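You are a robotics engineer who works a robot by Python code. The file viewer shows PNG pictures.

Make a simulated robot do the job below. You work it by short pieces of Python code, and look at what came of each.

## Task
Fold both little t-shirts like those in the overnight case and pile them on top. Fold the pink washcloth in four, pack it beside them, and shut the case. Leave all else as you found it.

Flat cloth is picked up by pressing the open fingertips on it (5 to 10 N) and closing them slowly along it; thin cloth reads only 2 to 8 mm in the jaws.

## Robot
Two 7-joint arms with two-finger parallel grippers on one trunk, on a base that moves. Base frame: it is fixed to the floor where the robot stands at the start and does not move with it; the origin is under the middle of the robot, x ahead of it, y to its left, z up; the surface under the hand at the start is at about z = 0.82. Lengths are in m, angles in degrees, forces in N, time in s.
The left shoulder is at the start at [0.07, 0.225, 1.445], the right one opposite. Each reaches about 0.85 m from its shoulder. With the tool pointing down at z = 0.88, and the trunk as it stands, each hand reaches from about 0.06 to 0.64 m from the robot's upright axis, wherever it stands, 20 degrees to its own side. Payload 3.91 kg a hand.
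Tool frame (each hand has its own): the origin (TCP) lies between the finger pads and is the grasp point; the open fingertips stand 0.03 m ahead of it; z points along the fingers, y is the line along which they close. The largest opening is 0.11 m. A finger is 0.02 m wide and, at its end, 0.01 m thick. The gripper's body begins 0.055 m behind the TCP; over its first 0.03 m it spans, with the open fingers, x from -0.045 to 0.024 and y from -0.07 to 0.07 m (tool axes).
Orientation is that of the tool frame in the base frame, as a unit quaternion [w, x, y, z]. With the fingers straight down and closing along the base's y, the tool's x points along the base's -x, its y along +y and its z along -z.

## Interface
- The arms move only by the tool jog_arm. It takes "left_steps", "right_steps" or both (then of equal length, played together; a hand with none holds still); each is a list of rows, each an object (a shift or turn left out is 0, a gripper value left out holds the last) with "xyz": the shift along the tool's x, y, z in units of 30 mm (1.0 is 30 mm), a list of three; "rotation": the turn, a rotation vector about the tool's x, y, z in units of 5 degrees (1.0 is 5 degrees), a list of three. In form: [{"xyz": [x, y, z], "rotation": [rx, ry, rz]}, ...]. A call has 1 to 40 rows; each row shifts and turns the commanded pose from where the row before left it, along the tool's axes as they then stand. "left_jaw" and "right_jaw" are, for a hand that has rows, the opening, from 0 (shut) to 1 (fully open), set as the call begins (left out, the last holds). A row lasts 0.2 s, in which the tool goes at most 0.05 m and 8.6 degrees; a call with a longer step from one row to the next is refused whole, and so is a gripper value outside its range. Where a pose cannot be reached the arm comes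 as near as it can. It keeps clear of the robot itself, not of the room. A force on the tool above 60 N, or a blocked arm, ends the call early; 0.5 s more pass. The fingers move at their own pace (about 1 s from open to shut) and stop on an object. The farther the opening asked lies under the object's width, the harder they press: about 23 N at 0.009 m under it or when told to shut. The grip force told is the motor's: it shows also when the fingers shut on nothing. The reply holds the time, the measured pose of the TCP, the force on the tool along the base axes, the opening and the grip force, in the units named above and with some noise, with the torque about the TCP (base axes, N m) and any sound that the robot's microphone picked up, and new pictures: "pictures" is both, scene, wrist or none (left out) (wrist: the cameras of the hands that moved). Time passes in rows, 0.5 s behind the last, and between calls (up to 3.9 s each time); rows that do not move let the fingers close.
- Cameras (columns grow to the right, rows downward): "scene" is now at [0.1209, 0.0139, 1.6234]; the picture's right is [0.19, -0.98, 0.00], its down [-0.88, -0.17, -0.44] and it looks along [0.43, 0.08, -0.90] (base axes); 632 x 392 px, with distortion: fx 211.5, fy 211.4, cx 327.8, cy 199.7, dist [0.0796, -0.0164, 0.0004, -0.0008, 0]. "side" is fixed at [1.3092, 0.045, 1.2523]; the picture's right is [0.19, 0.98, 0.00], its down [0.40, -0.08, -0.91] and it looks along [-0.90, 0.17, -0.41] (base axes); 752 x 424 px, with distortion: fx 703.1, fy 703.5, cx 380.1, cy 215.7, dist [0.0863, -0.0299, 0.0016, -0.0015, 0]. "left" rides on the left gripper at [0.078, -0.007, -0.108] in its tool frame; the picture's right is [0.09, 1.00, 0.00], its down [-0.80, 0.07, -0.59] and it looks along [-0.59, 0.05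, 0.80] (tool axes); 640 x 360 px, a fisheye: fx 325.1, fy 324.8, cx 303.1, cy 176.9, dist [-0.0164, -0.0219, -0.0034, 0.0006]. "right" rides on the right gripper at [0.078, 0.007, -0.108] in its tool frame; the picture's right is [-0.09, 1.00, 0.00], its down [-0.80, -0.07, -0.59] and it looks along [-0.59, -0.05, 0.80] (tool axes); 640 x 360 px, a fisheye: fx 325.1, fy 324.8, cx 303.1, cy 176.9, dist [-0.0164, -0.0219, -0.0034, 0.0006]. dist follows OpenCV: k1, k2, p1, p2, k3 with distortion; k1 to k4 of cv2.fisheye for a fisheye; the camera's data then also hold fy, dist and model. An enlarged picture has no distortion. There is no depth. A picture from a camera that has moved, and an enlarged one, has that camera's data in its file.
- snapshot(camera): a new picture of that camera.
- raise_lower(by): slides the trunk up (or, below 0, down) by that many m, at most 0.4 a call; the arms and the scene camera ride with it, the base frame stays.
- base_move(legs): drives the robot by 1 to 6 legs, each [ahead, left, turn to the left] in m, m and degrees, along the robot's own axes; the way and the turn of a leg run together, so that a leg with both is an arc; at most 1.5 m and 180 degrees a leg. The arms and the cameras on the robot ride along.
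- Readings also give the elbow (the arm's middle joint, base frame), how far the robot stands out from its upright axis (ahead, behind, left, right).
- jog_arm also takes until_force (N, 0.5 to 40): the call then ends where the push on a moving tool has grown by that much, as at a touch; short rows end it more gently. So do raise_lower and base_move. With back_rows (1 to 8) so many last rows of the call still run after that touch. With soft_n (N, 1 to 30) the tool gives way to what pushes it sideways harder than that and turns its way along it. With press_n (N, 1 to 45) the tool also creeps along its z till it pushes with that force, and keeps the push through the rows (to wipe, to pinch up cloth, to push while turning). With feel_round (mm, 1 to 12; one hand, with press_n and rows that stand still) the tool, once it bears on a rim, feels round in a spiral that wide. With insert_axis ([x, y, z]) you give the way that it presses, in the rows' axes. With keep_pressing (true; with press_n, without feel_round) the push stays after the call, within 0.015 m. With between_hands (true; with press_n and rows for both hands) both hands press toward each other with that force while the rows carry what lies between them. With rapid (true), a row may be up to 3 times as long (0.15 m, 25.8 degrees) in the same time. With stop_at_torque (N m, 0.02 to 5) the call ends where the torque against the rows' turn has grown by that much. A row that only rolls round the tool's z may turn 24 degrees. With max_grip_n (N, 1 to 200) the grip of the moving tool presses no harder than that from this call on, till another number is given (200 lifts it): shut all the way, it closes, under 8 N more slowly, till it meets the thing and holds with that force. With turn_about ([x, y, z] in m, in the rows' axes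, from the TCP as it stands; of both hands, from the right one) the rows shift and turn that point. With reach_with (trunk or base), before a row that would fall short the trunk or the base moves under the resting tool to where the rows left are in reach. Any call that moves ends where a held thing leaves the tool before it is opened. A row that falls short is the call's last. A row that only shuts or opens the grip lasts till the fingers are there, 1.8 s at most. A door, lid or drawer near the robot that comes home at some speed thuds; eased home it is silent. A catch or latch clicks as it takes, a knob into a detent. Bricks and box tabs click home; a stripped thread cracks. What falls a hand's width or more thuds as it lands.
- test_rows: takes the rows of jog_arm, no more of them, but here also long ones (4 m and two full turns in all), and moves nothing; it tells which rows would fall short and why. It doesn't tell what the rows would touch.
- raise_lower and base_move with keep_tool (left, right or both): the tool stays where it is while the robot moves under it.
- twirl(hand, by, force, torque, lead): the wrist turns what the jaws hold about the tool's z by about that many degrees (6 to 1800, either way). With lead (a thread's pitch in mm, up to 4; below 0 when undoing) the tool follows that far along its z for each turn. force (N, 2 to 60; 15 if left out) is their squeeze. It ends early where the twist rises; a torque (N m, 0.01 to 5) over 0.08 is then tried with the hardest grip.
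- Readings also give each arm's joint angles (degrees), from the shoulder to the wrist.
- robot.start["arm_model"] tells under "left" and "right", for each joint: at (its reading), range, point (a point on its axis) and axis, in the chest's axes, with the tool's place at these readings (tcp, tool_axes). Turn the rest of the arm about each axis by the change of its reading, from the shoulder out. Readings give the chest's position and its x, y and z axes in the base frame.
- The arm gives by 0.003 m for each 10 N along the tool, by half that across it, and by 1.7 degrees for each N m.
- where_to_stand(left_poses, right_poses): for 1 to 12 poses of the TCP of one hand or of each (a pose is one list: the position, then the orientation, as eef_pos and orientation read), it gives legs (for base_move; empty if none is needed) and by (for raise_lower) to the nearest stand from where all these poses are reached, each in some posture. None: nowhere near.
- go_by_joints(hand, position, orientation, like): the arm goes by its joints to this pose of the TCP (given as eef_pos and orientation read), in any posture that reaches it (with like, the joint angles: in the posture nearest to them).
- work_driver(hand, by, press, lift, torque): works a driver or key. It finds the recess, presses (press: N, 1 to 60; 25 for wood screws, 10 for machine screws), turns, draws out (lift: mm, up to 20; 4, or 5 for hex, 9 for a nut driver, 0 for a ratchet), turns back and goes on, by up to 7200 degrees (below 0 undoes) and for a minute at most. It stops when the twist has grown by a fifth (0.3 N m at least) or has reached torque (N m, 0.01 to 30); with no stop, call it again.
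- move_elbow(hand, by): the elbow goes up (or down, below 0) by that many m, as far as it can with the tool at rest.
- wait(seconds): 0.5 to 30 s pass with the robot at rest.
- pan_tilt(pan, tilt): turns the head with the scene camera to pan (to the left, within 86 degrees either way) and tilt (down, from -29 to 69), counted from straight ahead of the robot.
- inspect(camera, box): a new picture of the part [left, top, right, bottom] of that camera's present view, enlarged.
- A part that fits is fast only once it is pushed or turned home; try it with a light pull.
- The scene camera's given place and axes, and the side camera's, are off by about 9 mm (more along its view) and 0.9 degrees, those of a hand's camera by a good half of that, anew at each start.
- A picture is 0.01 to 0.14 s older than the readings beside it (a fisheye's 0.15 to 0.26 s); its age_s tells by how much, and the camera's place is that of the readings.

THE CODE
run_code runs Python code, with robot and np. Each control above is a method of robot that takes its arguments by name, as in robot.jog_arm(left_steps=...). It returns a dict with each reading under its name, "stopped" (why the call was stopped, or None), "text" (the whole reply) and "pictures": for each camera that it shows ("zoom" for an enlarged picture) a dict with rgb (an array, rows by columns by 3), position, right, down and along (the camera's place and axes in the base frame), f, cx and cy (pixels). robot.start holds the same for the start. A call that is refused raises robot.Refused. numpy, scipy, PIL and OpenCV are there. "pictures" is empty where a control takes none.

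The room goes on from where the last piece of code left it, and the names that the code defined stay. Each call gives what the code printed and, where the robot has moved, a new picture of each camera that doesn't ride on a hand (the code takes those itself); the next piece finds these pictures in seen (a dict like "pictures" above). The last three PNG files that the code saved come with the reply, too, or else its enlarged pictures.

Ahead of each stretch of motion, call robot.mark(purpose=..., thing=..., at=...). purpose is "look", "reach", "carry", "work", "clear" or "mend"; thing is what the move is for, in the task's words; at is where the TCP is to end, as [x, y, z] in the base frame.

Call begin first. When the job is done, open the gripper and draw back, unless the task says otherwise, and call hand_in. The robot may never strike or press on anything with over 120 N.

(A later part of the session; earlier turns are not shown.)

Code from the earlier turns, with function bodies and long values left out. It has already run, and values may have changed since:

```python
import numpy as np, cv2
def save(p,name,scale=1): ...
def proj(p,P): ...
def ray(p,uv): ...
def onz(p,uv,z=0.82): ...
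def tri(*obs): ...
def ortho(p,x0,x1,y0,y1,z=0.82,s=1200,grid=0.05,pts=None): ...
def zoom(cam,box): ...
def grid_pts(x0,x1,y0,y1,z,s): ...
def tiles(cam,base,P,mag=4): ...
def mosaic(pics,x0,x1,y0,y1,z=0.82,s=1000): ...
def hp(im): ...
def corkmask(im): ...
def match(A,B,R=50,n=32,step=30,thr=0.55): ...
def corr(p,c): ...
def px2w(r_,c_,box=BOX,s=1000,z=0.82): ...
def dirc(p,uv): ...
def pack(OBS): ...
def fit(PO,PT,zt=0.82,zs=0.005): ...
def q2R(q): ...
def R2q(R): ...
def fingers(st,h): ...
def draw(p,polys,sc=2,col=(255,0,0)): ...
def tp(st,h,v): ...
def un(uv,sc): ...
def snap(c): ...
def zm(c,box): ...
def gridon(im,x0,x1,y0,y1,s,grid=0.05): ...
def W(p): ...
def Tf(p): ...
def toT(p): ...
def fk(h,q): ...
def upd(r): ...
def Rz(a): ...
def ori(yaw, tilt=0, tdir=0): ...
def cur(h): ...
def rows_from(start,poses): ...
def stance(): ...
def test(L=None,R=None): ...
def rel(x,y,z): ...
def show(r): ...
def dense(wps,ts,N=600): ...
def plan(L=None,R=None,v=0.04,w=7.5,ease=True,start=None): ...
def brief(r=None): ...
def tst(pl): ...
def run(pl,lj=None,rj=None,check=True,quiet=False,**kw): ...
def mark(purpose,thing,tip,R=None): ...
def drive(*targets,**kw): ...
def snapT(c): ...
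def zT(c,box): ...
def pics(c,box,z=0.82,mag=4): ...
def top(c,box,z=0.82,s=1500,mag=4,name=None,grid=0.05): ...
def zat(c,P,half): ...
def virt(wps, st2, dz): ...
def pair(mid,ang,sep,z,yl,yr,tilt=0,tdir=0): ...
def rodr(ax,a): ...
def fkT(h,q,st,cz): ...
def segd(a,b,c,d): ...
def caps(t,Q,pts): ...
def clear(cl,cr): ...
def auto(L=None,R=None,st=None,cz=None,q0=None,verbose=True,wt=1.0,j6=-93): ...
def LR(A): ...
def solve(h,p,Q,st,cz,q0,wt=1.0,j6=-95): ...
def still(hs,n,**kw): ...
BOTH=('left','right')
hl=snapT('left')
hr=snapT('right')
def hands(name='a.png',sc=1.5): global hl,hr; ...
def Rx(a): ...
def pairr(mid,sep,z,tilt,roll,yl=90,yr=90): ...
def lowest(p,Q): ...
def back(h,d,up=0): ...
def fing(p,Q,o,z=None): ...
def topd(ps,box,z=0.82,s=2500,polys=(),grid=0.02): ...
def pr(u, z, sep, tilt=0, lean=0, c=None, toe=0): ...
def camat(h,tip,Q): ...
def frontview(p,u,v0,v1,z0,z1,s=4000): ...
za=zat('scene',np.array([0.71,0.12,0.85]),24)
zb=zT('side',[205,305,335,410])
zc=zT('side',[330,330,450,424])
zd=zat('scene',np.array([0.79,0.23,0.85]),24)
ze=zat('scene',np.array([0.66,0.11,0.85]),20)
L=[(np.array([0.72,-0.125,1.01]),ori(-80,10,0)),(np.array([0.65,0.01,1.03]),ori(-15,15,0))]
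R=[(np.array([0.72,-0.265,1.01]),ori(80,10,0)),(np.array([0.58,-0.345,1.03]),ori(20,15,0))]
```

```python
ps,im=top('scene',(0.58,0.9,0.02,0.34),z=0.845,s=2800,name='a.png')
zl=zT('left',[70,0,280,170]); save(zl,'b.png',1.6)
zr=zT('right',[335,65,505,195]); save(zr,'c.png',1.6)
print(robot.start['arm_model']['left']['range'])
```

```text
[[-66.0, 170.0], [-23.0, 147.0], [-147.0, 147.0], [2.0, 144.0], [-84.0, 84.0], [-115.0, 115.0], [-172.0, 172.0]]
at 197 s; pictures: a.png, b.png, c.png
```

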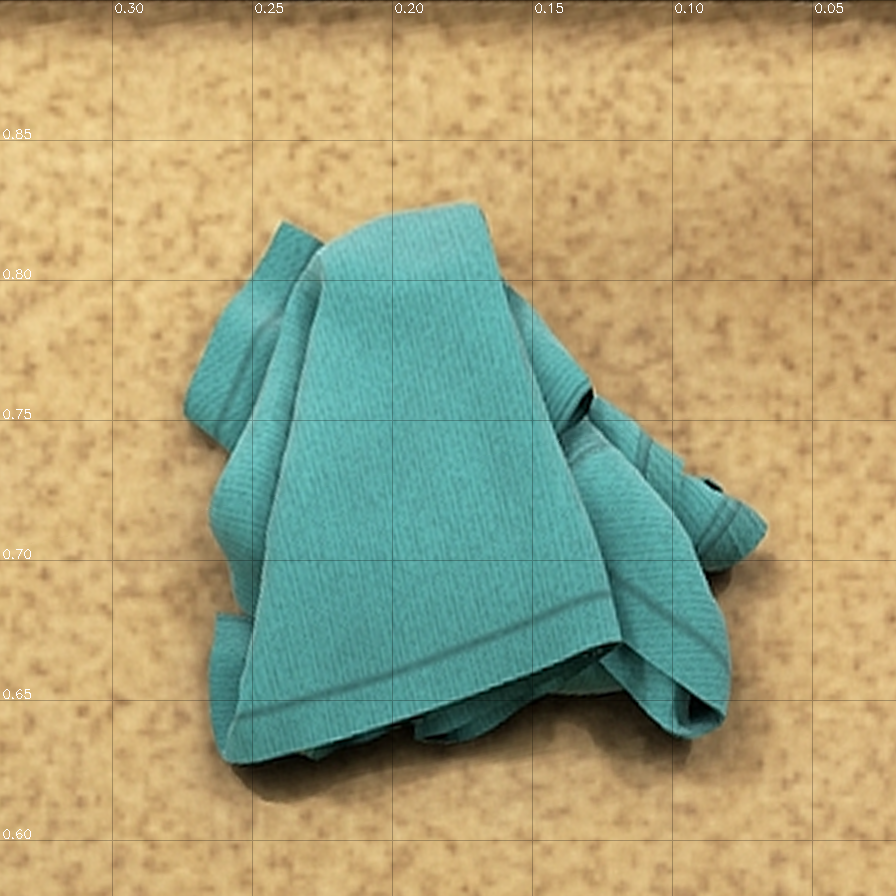

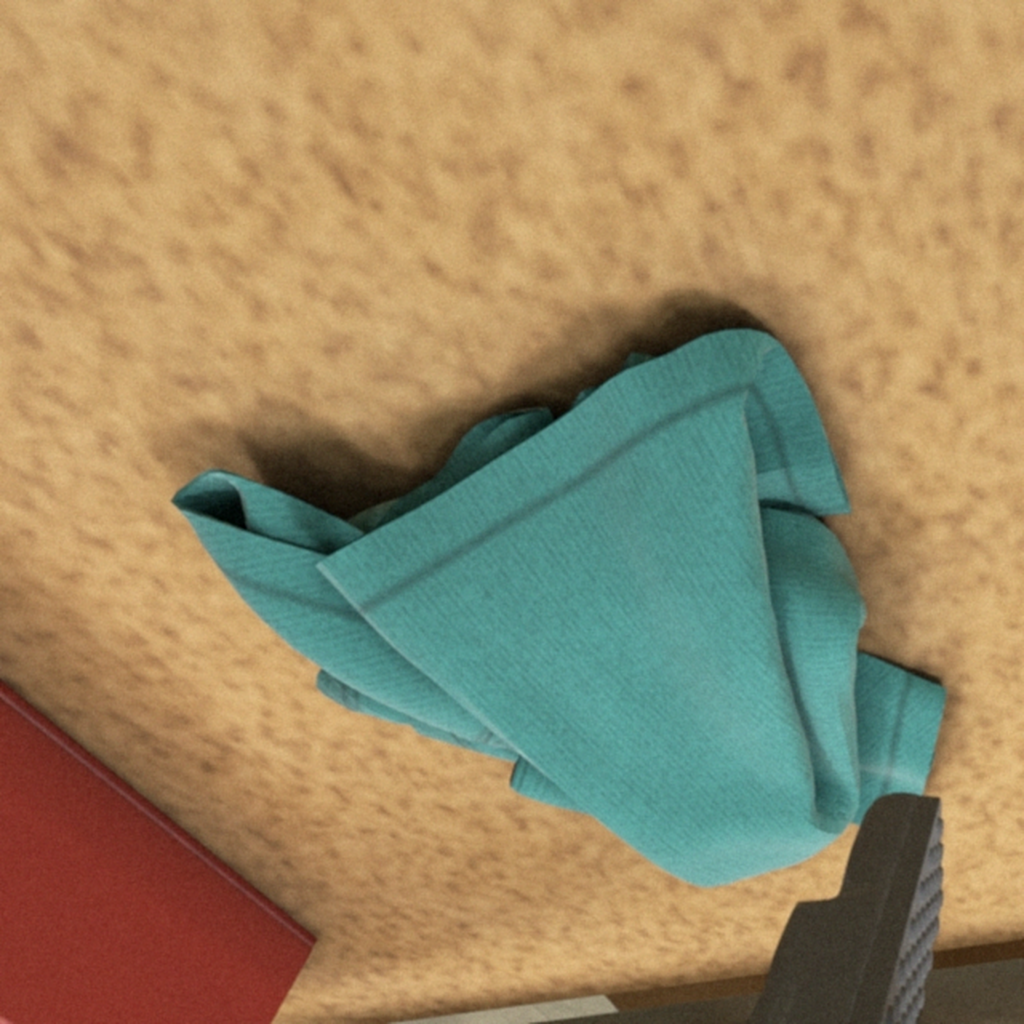

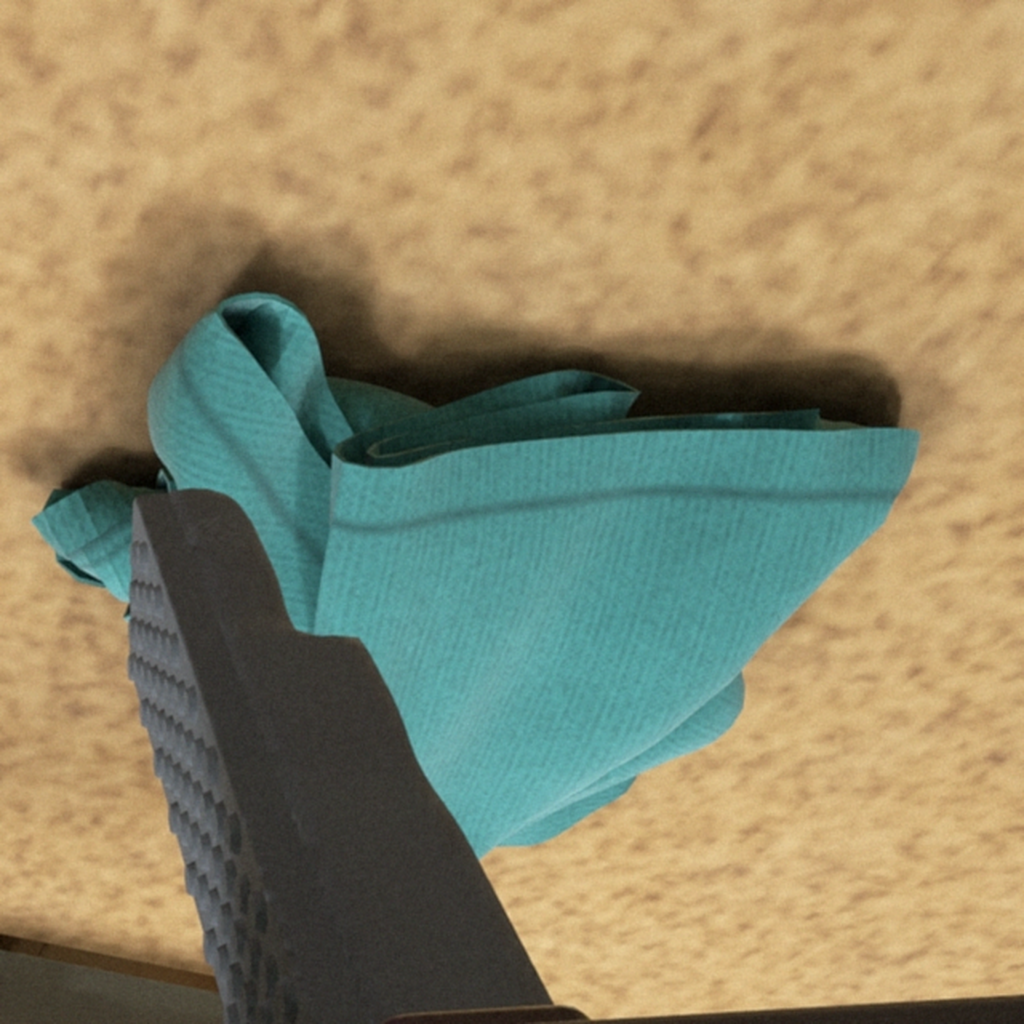

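```python
print('A corner',tri((zl,un((175,500),1.6)),(zr,un((220,310),1.6))))
print('A loop back',tri((zl,un((215,470),1.6)),(zr,un((275,295),1.6))))
print('A cuff mid',tri((zl,un((330,552),1.6)),(zr,un((330,462),1.6))))
print('A stitch',tri((zl,un((232,582),1.6)),(zr,un((185,372),1.6))))
print('B corner',tri((zl,un((945,688),1.6)),(zc,un((685,385),1.2))))
print('B stitch',tri((zl,un((908,672),1.6)),(zc,un((588,364),1.2))))
print('B edge',tri((zl,un((925,785),1.6)),(zc,un((625,455),1.2))))
print('fold',onz(zl,un((858,700),1.6),0.86),onz(zl,un((858,700),1.6),0.84))
QL=ori(-117,8,-117); QR=ori(140,0,0)
L=[(np.array([0.765,0.285,0.90]),QL),(np.array([0.779,0.259,0.83]),QL)]
R=[(np.array([0.635,0.075,0.91]),QR),(np.array([0.652,0.088,0.836]),QR)]
print(tst(plan(L,R)))
_=auto(L,R)
```

```text
A corner (array([0.645, 0.082, 0.845]), [0.0001, 0.0001])
A loop back (array([0.642, 0.095, 0.838]), [0.0002, 0.0002])
A cuff mid (array([0.666, 0.12 , 0.854]), [0.0029, 0.0029])
A stitch (array([0.666, 0.081, 0.846]), [0.0039, 0.0039])
B corner (array([0.765, 0.277, 0.827]), [0.0004, 0.0004])
B stitch (array([0.756, 0.263, 0.825]), [0.0024, 0.0024])
B edge (array([0.798, 0.262, 0.841]), [0.0006, 0.0006])
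fold [0.74  0.257 0.86 ] [0.755 0.249 0.84 ]
every row is in reach
0  l e0.000 dev  2 q[  93    8 -141   54  -40   36   34] elbz 1.34 r e0.000 dev  1 q[ 105    9 -141   92  -41   13   32] elbz 1.41 clr 0.134
1  l e0.000 dev  2 q[  76   -4 -141   26  -42   41   27] elbz 1.25 r e0.000 dev  0 q[  92    4 -141   76  -40   13   27] elbz 1.34 clr 0.100
at 197 s; pictures: scene, side
```

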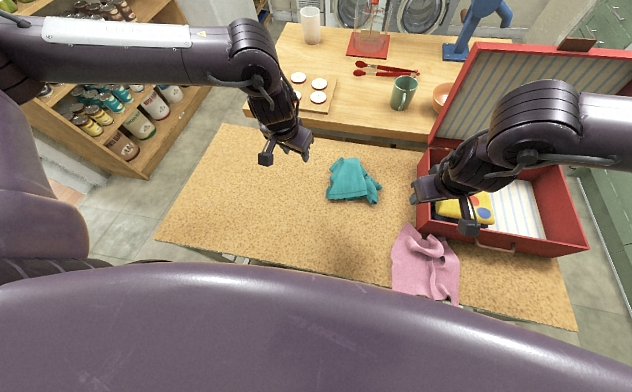

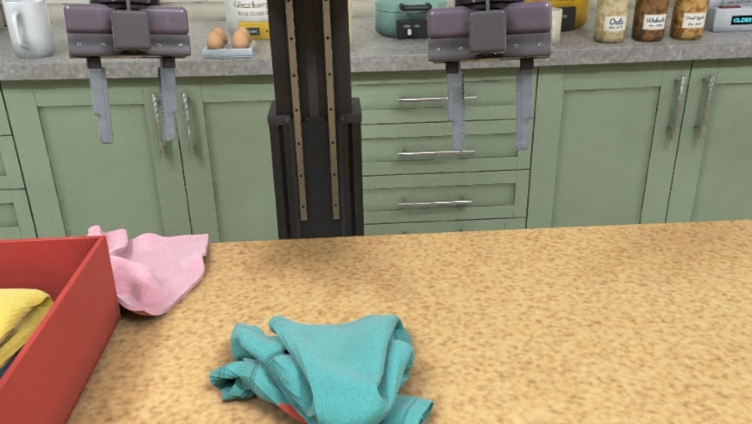

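```python
QL=ori(-114,6,-114); QR=ori(145,0,0)
PB=np.array([0.772,0.262,0.827]); PA=np.array([0.658,0.087,0.827])
L=[(PB-QL[:,2]*0.05,QL)]; R=[(PA+np.array([0,0,0.05]),QR)]
L=[(np.array([0.73,0.30,0.95]),ori(-75,10,-40))]+L
R=[(np.array([0.635,0.06,0.95]),ori(100,5,0))]+R
mark('reach','teal t-shirt',PB,QL)
run(plan(L,R,w=8),lj=0.33,rj=0.35)
hands()
```

```text
> left joints allow a turn about the tool's z of: [210.0, -180.0]
  > right joints allow a turn about the tool's z of: [180.0, -200.0]
left tip [0.775 0.269 0.876] F [0.3 0.7 1.1] open 0.0361 grip 0.1 q [  84    3 -129   39  -55   30   23] elb [0.526 0.387 1.295]
right tip [0.659 0.088 0.878] F [-0.8  0.2  1.1] open 0.0384 grip 0.0 q [  93   11 -130   81  -52    9   17] elb [ 0.526 -0.104  1.345]
stance [ 0.16   0.163 -0.2  ] chest z 1.3403 t 201.2
at 201 s; pictures: scene, side, a.png
```

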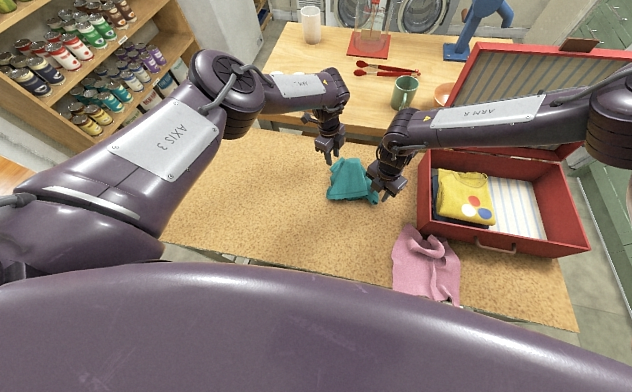

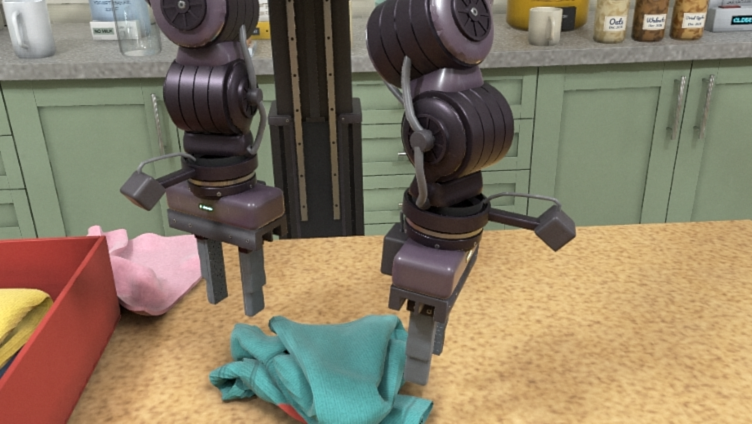

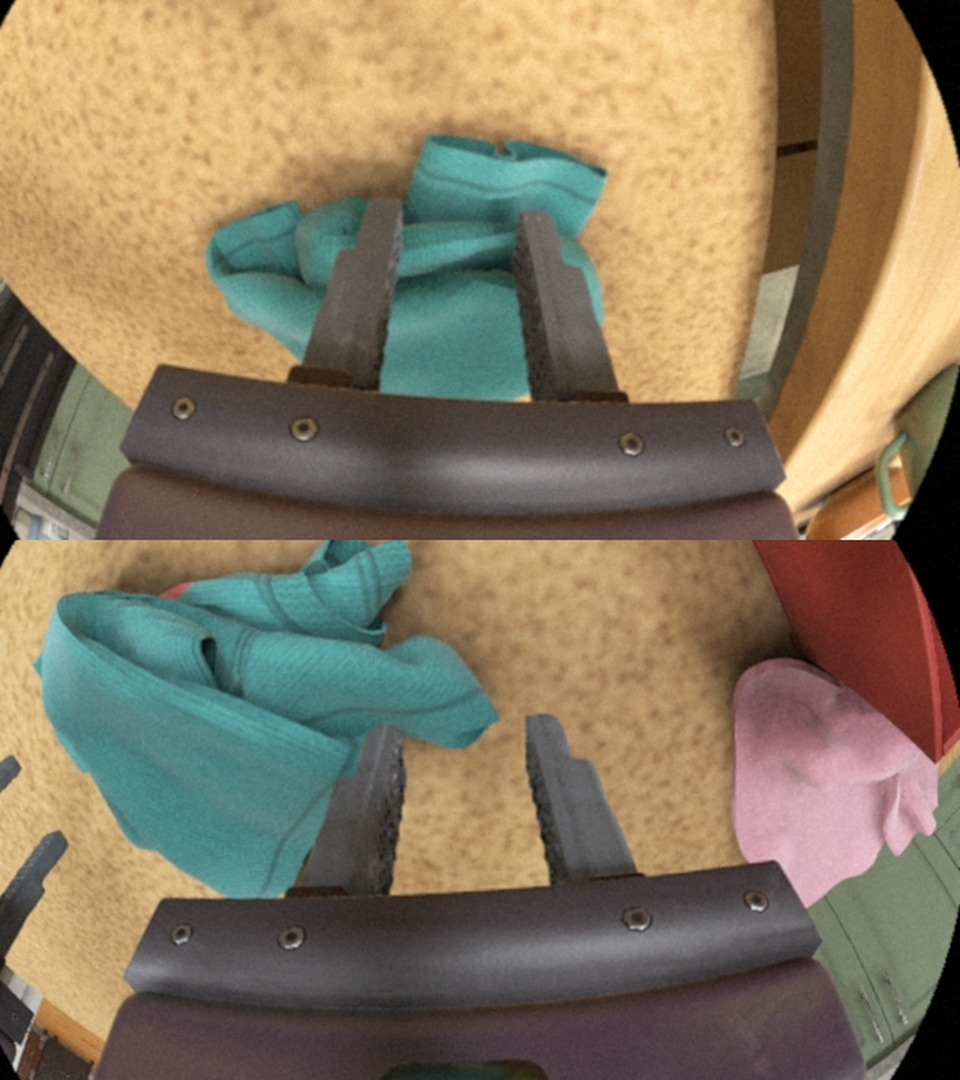

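```python
import cv2
def showpinch(pic,P,Q,op,sc=2.0,col=(255,0,0)):
    im=cv2.resize(np.ascontiguousarray(pic['rgb']),None,fx=sc,fy=sc,interpolation=cv2.INTER_CUBIC)
    for s in(1,-1):
        pts=[P+Q@np.array([a,s*b,0]) for a,b in((-0.01,op/2),(0.01,op/2),(0.01,op/2+0.01),(-0.01,op/2+0.01))]
        uv=np.array([np.ravel(proj(pic,p))[:2] for p in pts])*sc+ (sc-1)/2
        cv2.polylines(im,[uv.round().astype(np.int32)],True,col,1)
    return im
zl2_=zT('left',[220,50,440,200]); zr2_=zT('right',[180,20,400,170])
a=showpinch(zl2_,PB,QL,0.036,1.2); b=showpinch(zr2_,PA+np.array([0,0,0.015]),QR,0.038,1.2)
save(np.hstack([a,b]),'a.png',1)
```

```text
at 201 s; pictures: a.png
```

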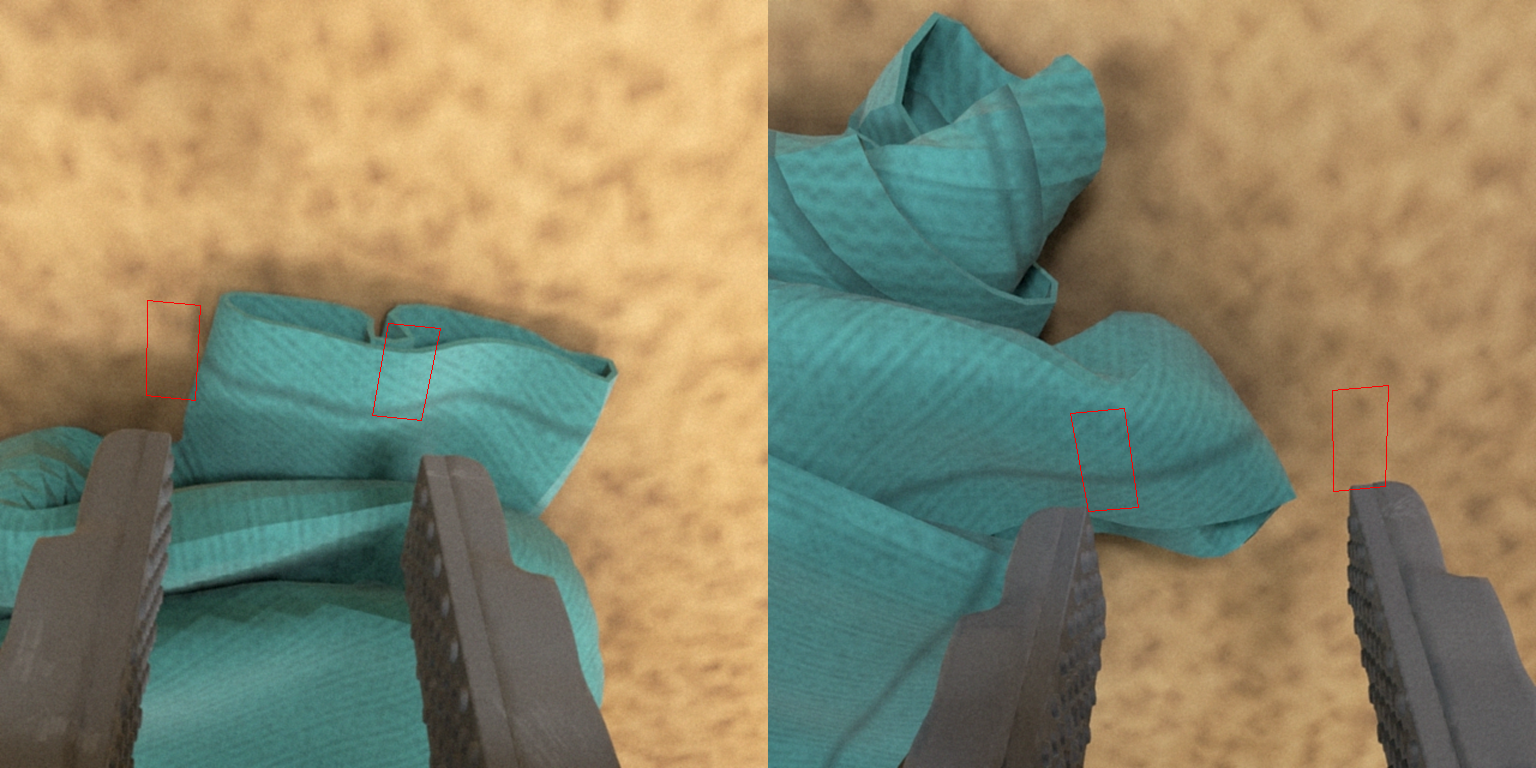

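```python
PB=PB+np.array([-0.0016,-0.0036,0]); PA=PA+np.array([0.002,0.003,0])
mark('reach','teal t-shirt',PB,QL)
run(plan([(PB,QL)],[(PA,QR)],v=0.02),quiet=True)
mark('work','teal t-shirt',PB,QL)
still(BOTH,5,press_n=7)
still(BOTH,7,press_n=7,left_jaw=0,right_jaw=0,max_grip_n=25)
hands()
```

```text
> left joints allow a turn about the tool's z of: [210.0, -150.0]
  > right joints allow a turn about the tool's z of: [330.0, -190.0]
left tip [0.771 0.258 0.823] F [-1.7  1.6  7.9] open 0.0357 grip 0.1 q [  74   -6 -138   22  -49   38   24] elb [0.51  0.341 1.244]
right tip [0.66  0.09  0.825] F [-0.4 -0.8  7.2] open 0.0384 grip 0.0 q [  84    9 -128   71  -50    6   12] elb [ 0.524 -0.095  1.299]
stance [ 0.16   0.163 -0.2  ] chest z 1.3423 t 204.0
  > left joints allow a turn about the tool's z of: [210.0, -150.0]
  > right joints allow a turn about the tool's z of: [330.0, -190.0]
left tip [0.772 0.257 0.823] F [0.4 0.2 6.8] open 0.0034 grip 18.5 q [  74   -5 -136   23  -50   36   23] elb [0.511 0.345 1.246]
right tip [0.661 0.09  0.825] F [0.1 0.9 6.6] open 0.0034 grip 23.0 q [  84    9 -128   71  -50    6   11] elb [ 0.523 -0.094  1.299]
stance [ 0.16   0.163 -0.2  ] chest z 1.3422 t 207.0
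at 207 s; pictures: scene, side, a.png
```

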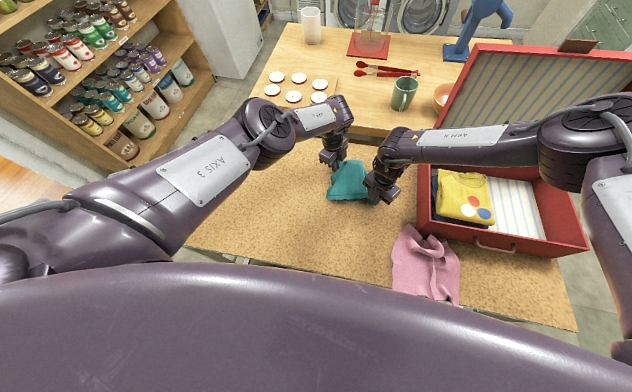

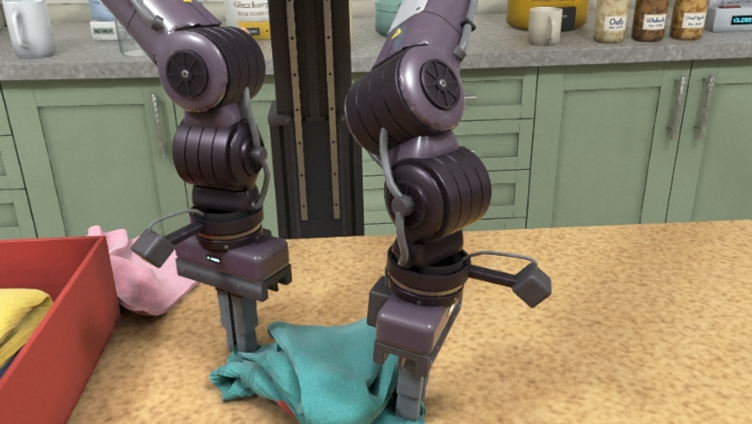

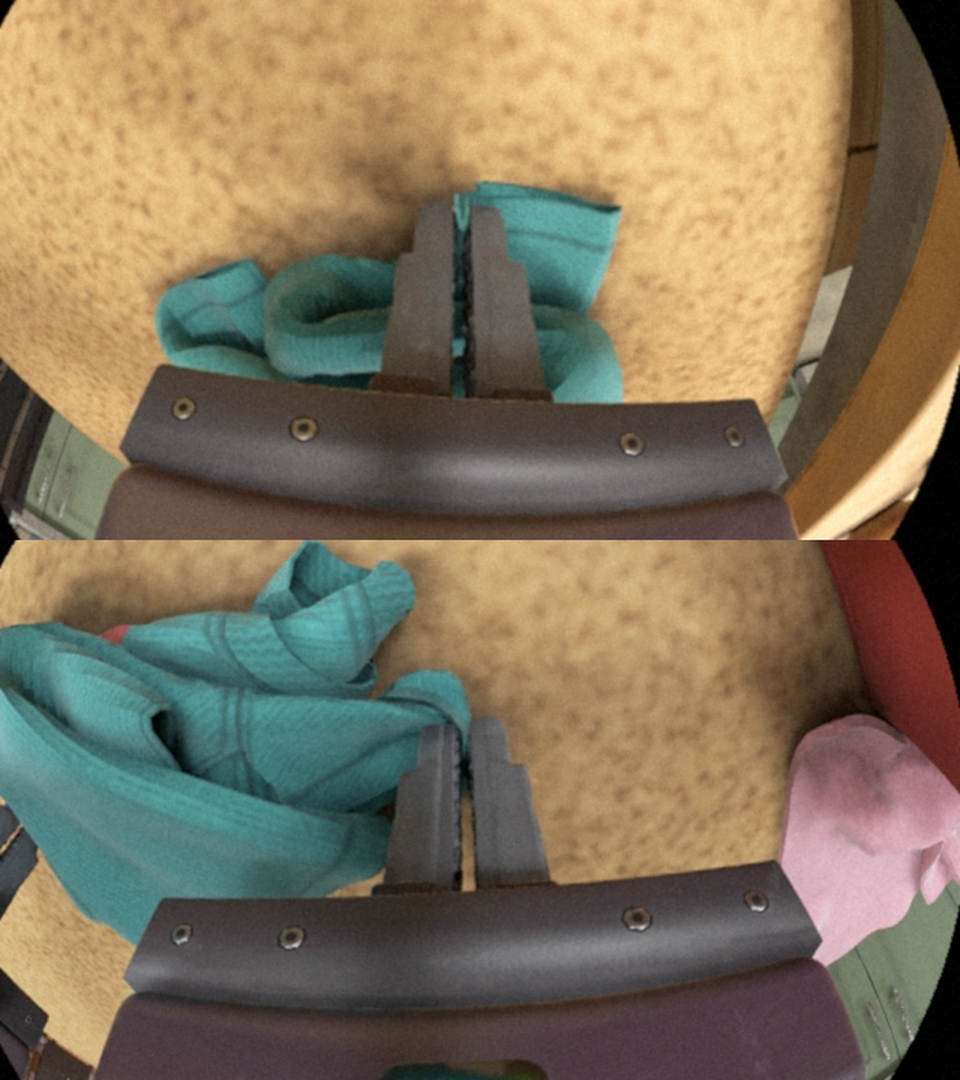

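```python
L=[(np.array([0.765,0.285,0.88]),ori(-110,6,-90)),(np.array([0.71,0.35,1.0]),pr(0,0,0,15,15)[0][1]),(np.array([0.68,0.37,1.10]),pr(0,0,0,25,25)[0][1])]
R=[(np.array([0.655,0.075,0.88]),ori(130,3,90)),(np.array([0.665,0.04,1.0]),pr(0,0,0,15,15)[1][1]),(np.array([0.68,0.03,1.10]),pr(0,0,0,25,25)[1][1])]
pl=plan(L,R,v=0.03,w=6); print(tst(pl))
mark('carry','teal t-shirt',L[-1][0],L[-1][1])
run(pl)
hands()
```

```text
every row is in reach
  > left joints allow a turn about the tool's z of: [210.0, -130.0]
  > right joints allow a turn about the tool's z of: [120.0, -230.0]
left tip [0.679 0.371 1.098] F [-1.1 -0.7  1. ] open 0.0034 grip 18.7 q [ 103   73 -104  116  -52    5   40] elb [0.336 0.668 1.36 ]
right tip [0.68  0.03  1.098] F [-1.4  1.6  1.3] open 0.003 grip 22.9 q [ 104   61 -106  118  -49   -1   51] elb [ 0.386 -0.316  1.374]
stance [ 0.16   0.163 -0.2  ] chest z 1.3404 t 211.5
at 213 s; pictures: scene, side, a.png
```

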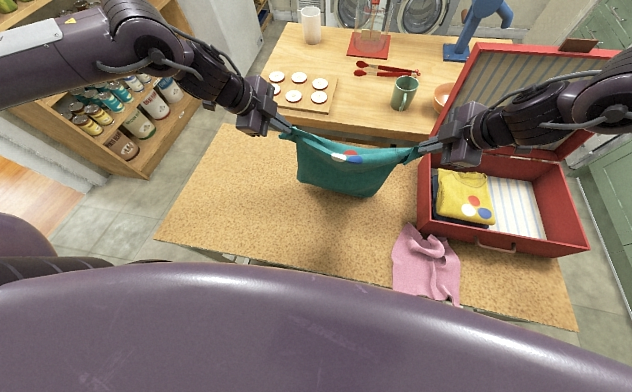

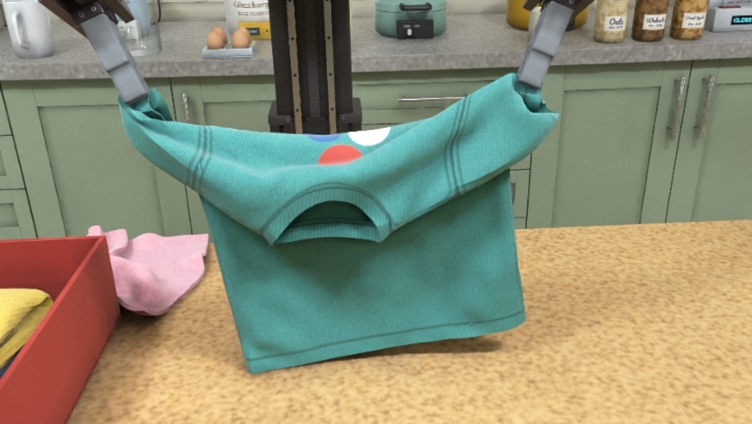

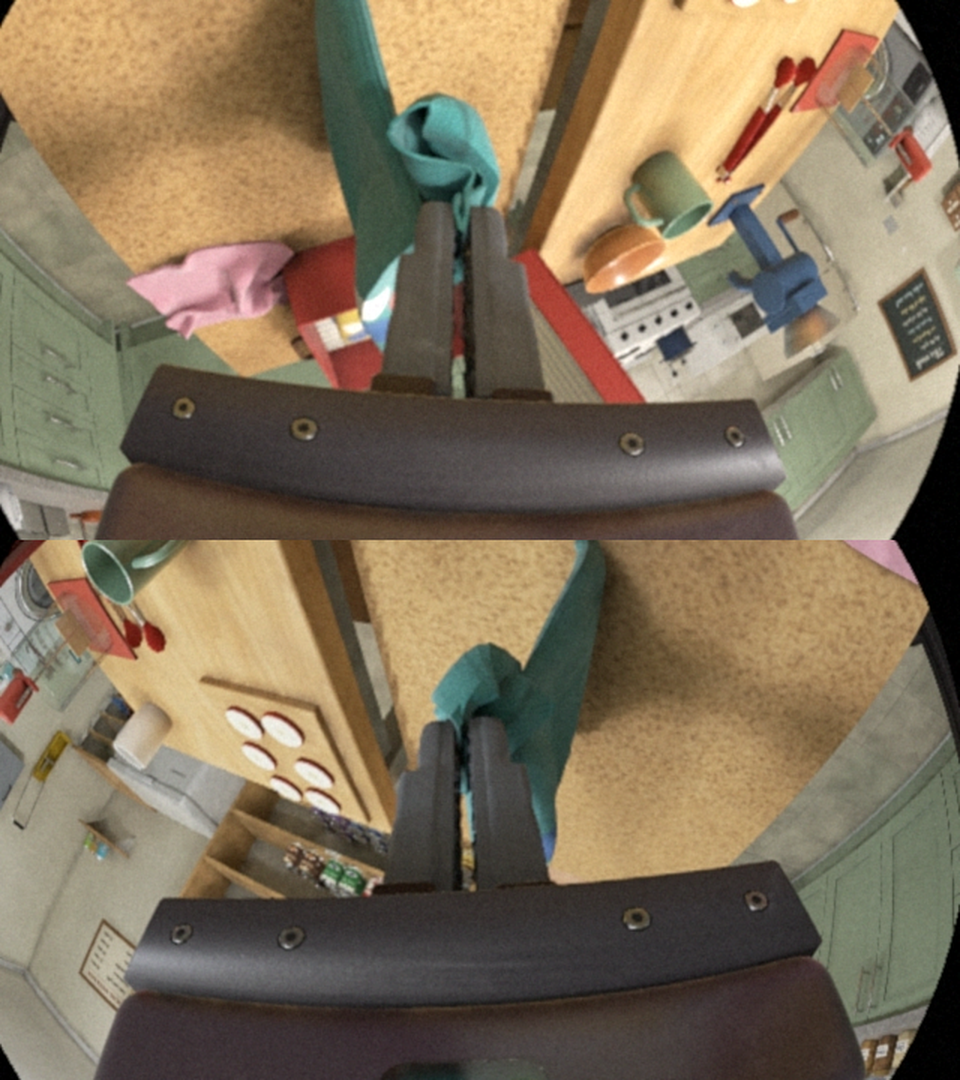

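```python
s1=snapT('side'); sc_=snapT('scene')
z1=zT('side',[100,60,340,260]); save(z1,'a.png',1.4)
z2=zT('side',[380,50,600,240]); save(z2,'b.png',1.4)
z3=zT('scene',[265,110,435,210]); save(z3,'c.png',1.8)
def onu(p,uv,u):
    a=onz(p,uv,0.0); b=onz(p,uv,1.0); t=(u-a[0])/(b[0]-a[0]); return a+t*(b-a)
for n,uv in dict(hemR=(250,372),hemL=(525,322),armR=(200,197),armL=(510,172),colR=(272,244),colL=(383,241),top=(340,133)).items(): print(n,onu(s1,uv,0.685))
```

```text
hemR [0.685 0.099 0.814]
hemL [0.685 0.383 0.857]
armR [0.685 0.071 1.01 ]
armL [0.685 0.358 1.022]
colR [0.685 0.132 0.959]
colL [0.685 0.238 0.956]
top [0.685 0.2   1.066]
at 214 s; pictures: a.png, b.png, c.png
```

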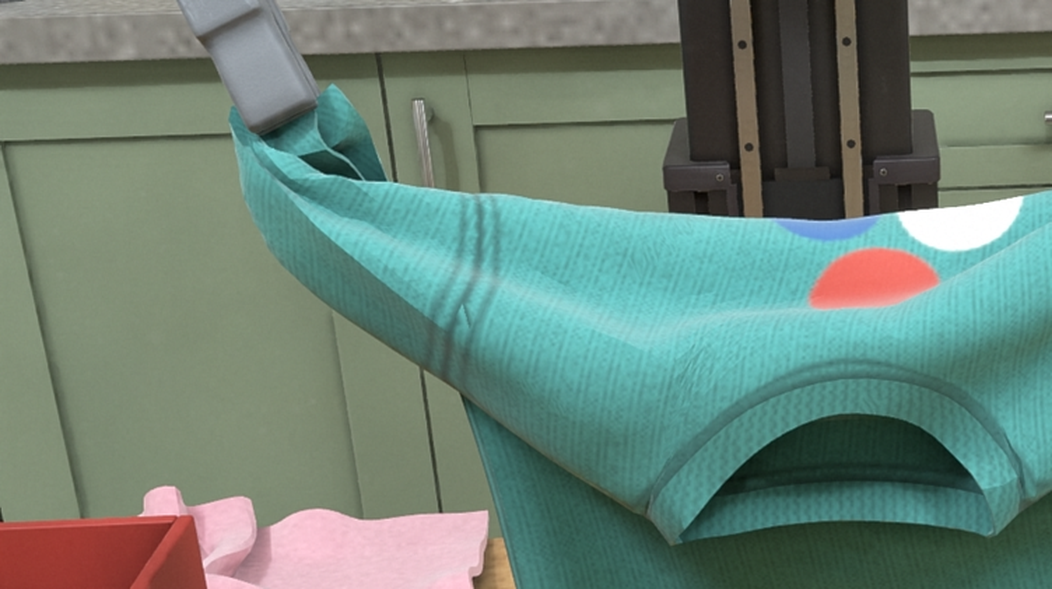

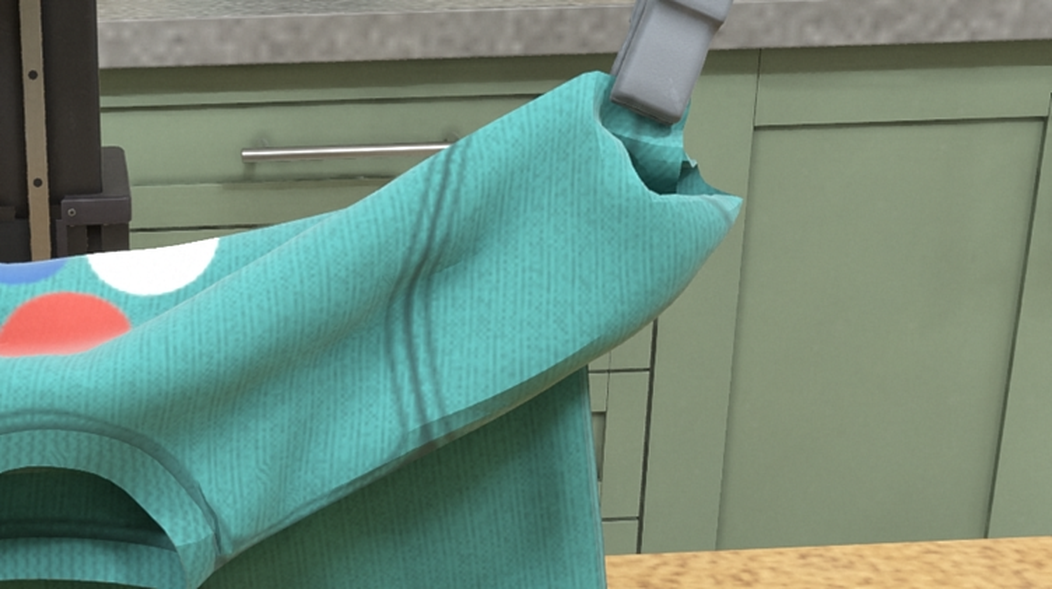

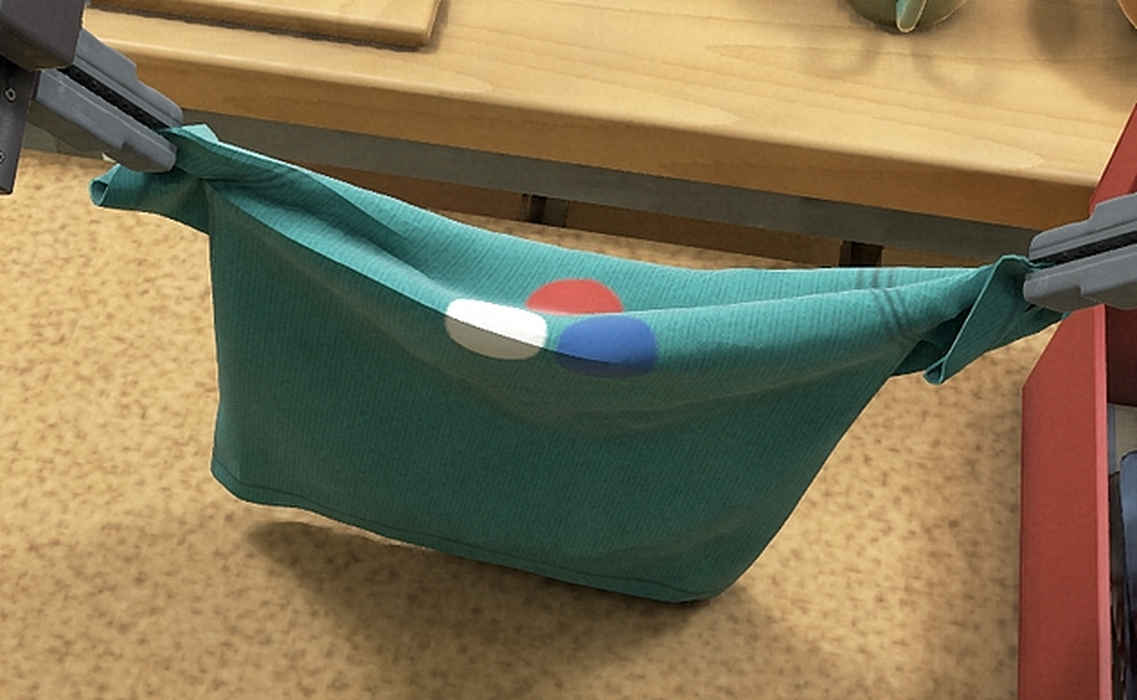

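```python
def layposes(path,c,d=0.022):
    L=[];R=[]
    for u,z,sep,tilt,lean,ang in path:
        a,b=pr(u,z,sep,tilt,lean,c=c); e=np.array([-np.sin(np.radians(ang)),0,np.cos(np.radians(ang))])*d
        L.append((a[0]-e,a[1])); R.append((b[0]+e,b[1]))
    return L,R
c=0.33
path=[(0.80,1.15,0.36,35,25,0),(0.885,1.11,0.37,38,25,0),(0.885,1.083,0.37,38,25,0),(0.852,1.073,0.37,38,25,8),(0.807,1.056,0.37,38,25,20),(0.747,1.02,0.37,38,25,35),(0.70,0.977,0.37,38,25,50),(0.62,0.90,0.375,38,25,70),(0.56,0.848,0.38,38,25,88)]
L,R=layposes(path,c)
st2=(0.15,0.33,0)
print(tst(plan(virt(L,st2,0.1),virt(R,st2,0.1))))
print(lowest(*L[-1]),lowest(*R[-1]))
```

```text
every row is in reach
0.8568485661539181 0.8583841440088281
at 214 s; pictures: scene, side
```

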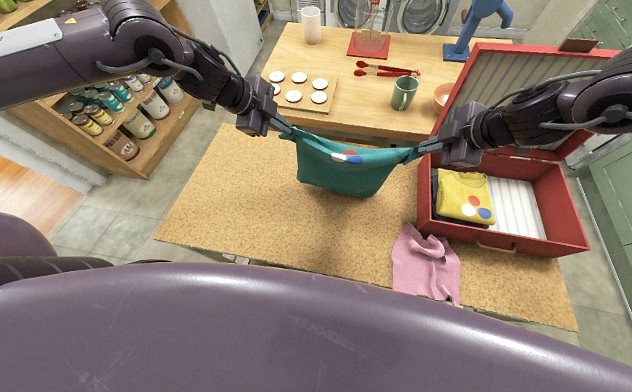

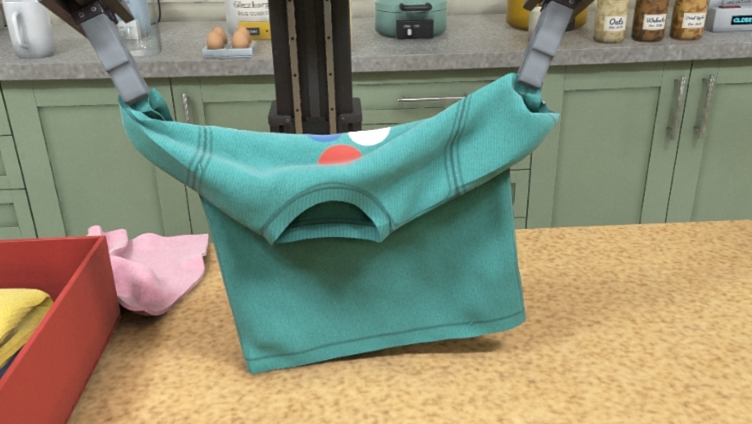

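```python
mark('carry','teal t-shirt',L[1][0],L[1][1])
r=upd(robot.raise_lower(by=0.07))
drive(st2)
run(plan(L[:2],R[:2],v=0.03,w=6))
hands()
s1=snapT('side'); save(s1,'b.png',1.5)
```

```text
left tip [0.668 0.54  1.168] F [-1.9 -0.9  0.6] open 0.0034 grip 18.5 q [ 104   73 -105  116  -52    5   40] elb [0.323 0.834 1.429]
right tip [0.67  0.199 1.168] F [-1.1  1.   1.4] open 0.003 grip 23.1 q [ 104   61 -106  118  -49   -1   51] elb [ 0.377 -0.151  1.442]
stance [0.149 0.329 0.   ] chest z 1.4086 t 217.7
  > left joints allow a turn about the tool's z of: [220.0, -270.0]
  > right joints allow a turn about the tool's z of: [270.0, -220.0]
left tip [0.886 0.514 1.088] F [-1.4 -1.2  0.6] open 0.0034 grip 18.7 q [  87   41 -106   68  -28    9   25] elb [0.459 0.734 1.389]
right tip [0.886 0.144 1.131] F [-2.3  1.9  1.7] open 0.003 grip 23.3 q [  92   42 -107   72  -31    9   28] elb [ 0.455 -0.084  1.412]
stance [0.149 0.329 0.   ] chest z 1.4087 t 221.2
at 223 s; pictures: scene, side, a.png, b.png
```

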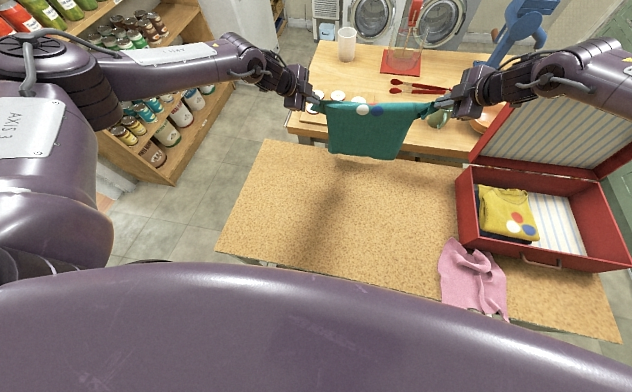

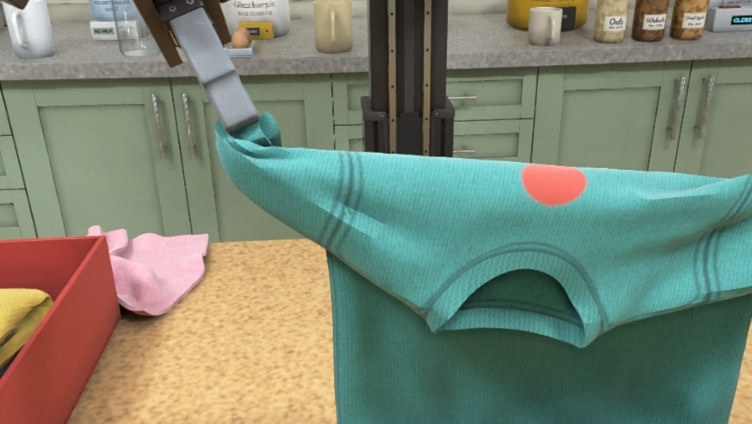

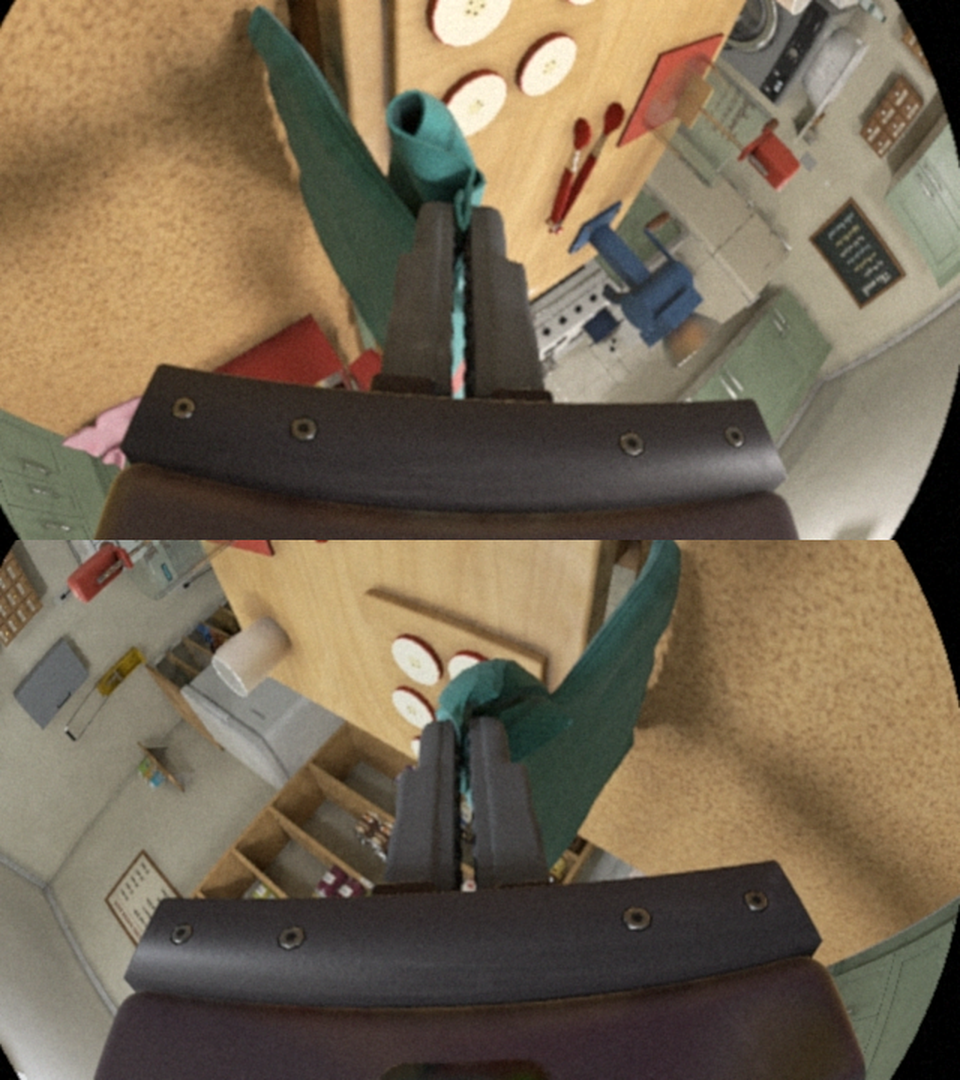

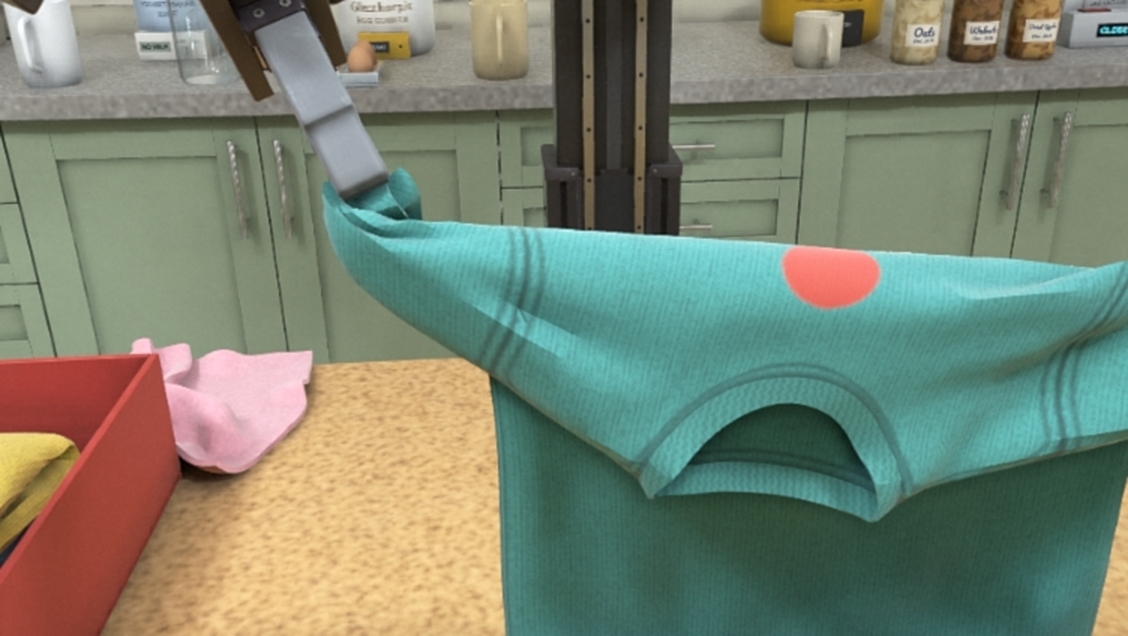

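```python
z3=zT('scene',[305,90,435,175]); save(z3,'a.png',1.6)
def onu(p,uv,u):
    a=onz(p,uv,0.0); b=onz(p,uv,1.0); t=(u-a[0])/(b[0]-a[0]); return a+t*(b-a)
sc_=snapT('scene')
print(tri((sc_,(329,152)),(hl,un((255,12),1.5))))
print(tri((sc_,(393,159)),(hr,un((675,545-540),1.5))))
```

```text
(array([0.889, 0.472, 0.84 ]), [0.0027, 0.0027])
(array([0.888, 0.197, 0.854]), [0.0004, 0.0004])
at 223 s; pictures: a.png
```

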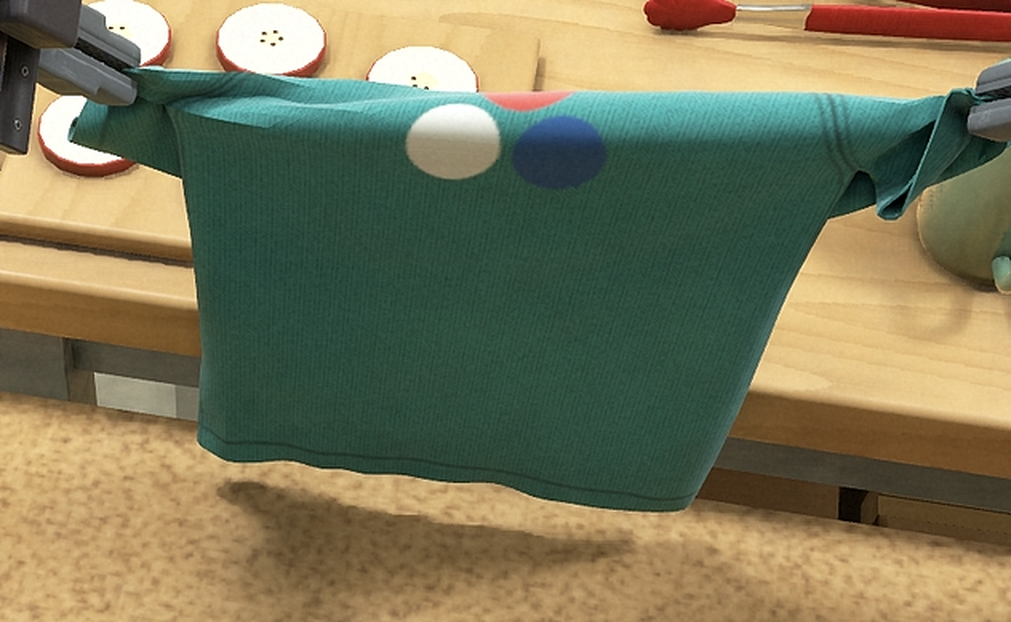

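```python
path=[(0.882,1.085,0.37,38,25,0),(0.85,1.074,0.37,38,25,8),(0.807,1.057,0.37,38,25,20),(0.747,1.02,0.37,38,25,35),(0.70,0.977,0.37,38,25,50),(0.625,0.905,0.372,38,25,70),(0.565,0.85,0.375,38,25,88)]
L,R=layposes(path,c,0.015)
mark('carry','teal t-shirt',L[-1][0],L[-1][1])
run(plan(L,R,v=0.025,w=6))
hands()
ps,im=top('scene',(0.38,0.93,0.05,0.62),z=0.825,s=1600,name='b.png')
```

```text
> left joints allow a turn about the tool's z of: [190.0, -180.0]
  > right joints allow a turn about the tool's z of: [180.0, -180.0]
left tip [0.58  0.517 0.848] F [-1.6 -0.1  0.7] open 0.0034 grip 18.6 q [  54   57 -124   96   20  -13    6] elb [0.356 0.795 1.295]
right tip [0.549 0.144 0.851] F [-0.5  4.9  2. ] open 0.003 grip 23.6 q [  51   59 -124  100   23  -15    3] elb [ 0.343 -0.146  1.295]
stance [0.149 0.329 0.   ] chest z 1.4091 t 227.5
at 228 s; pictures: scene, side, a.png, b.png
```

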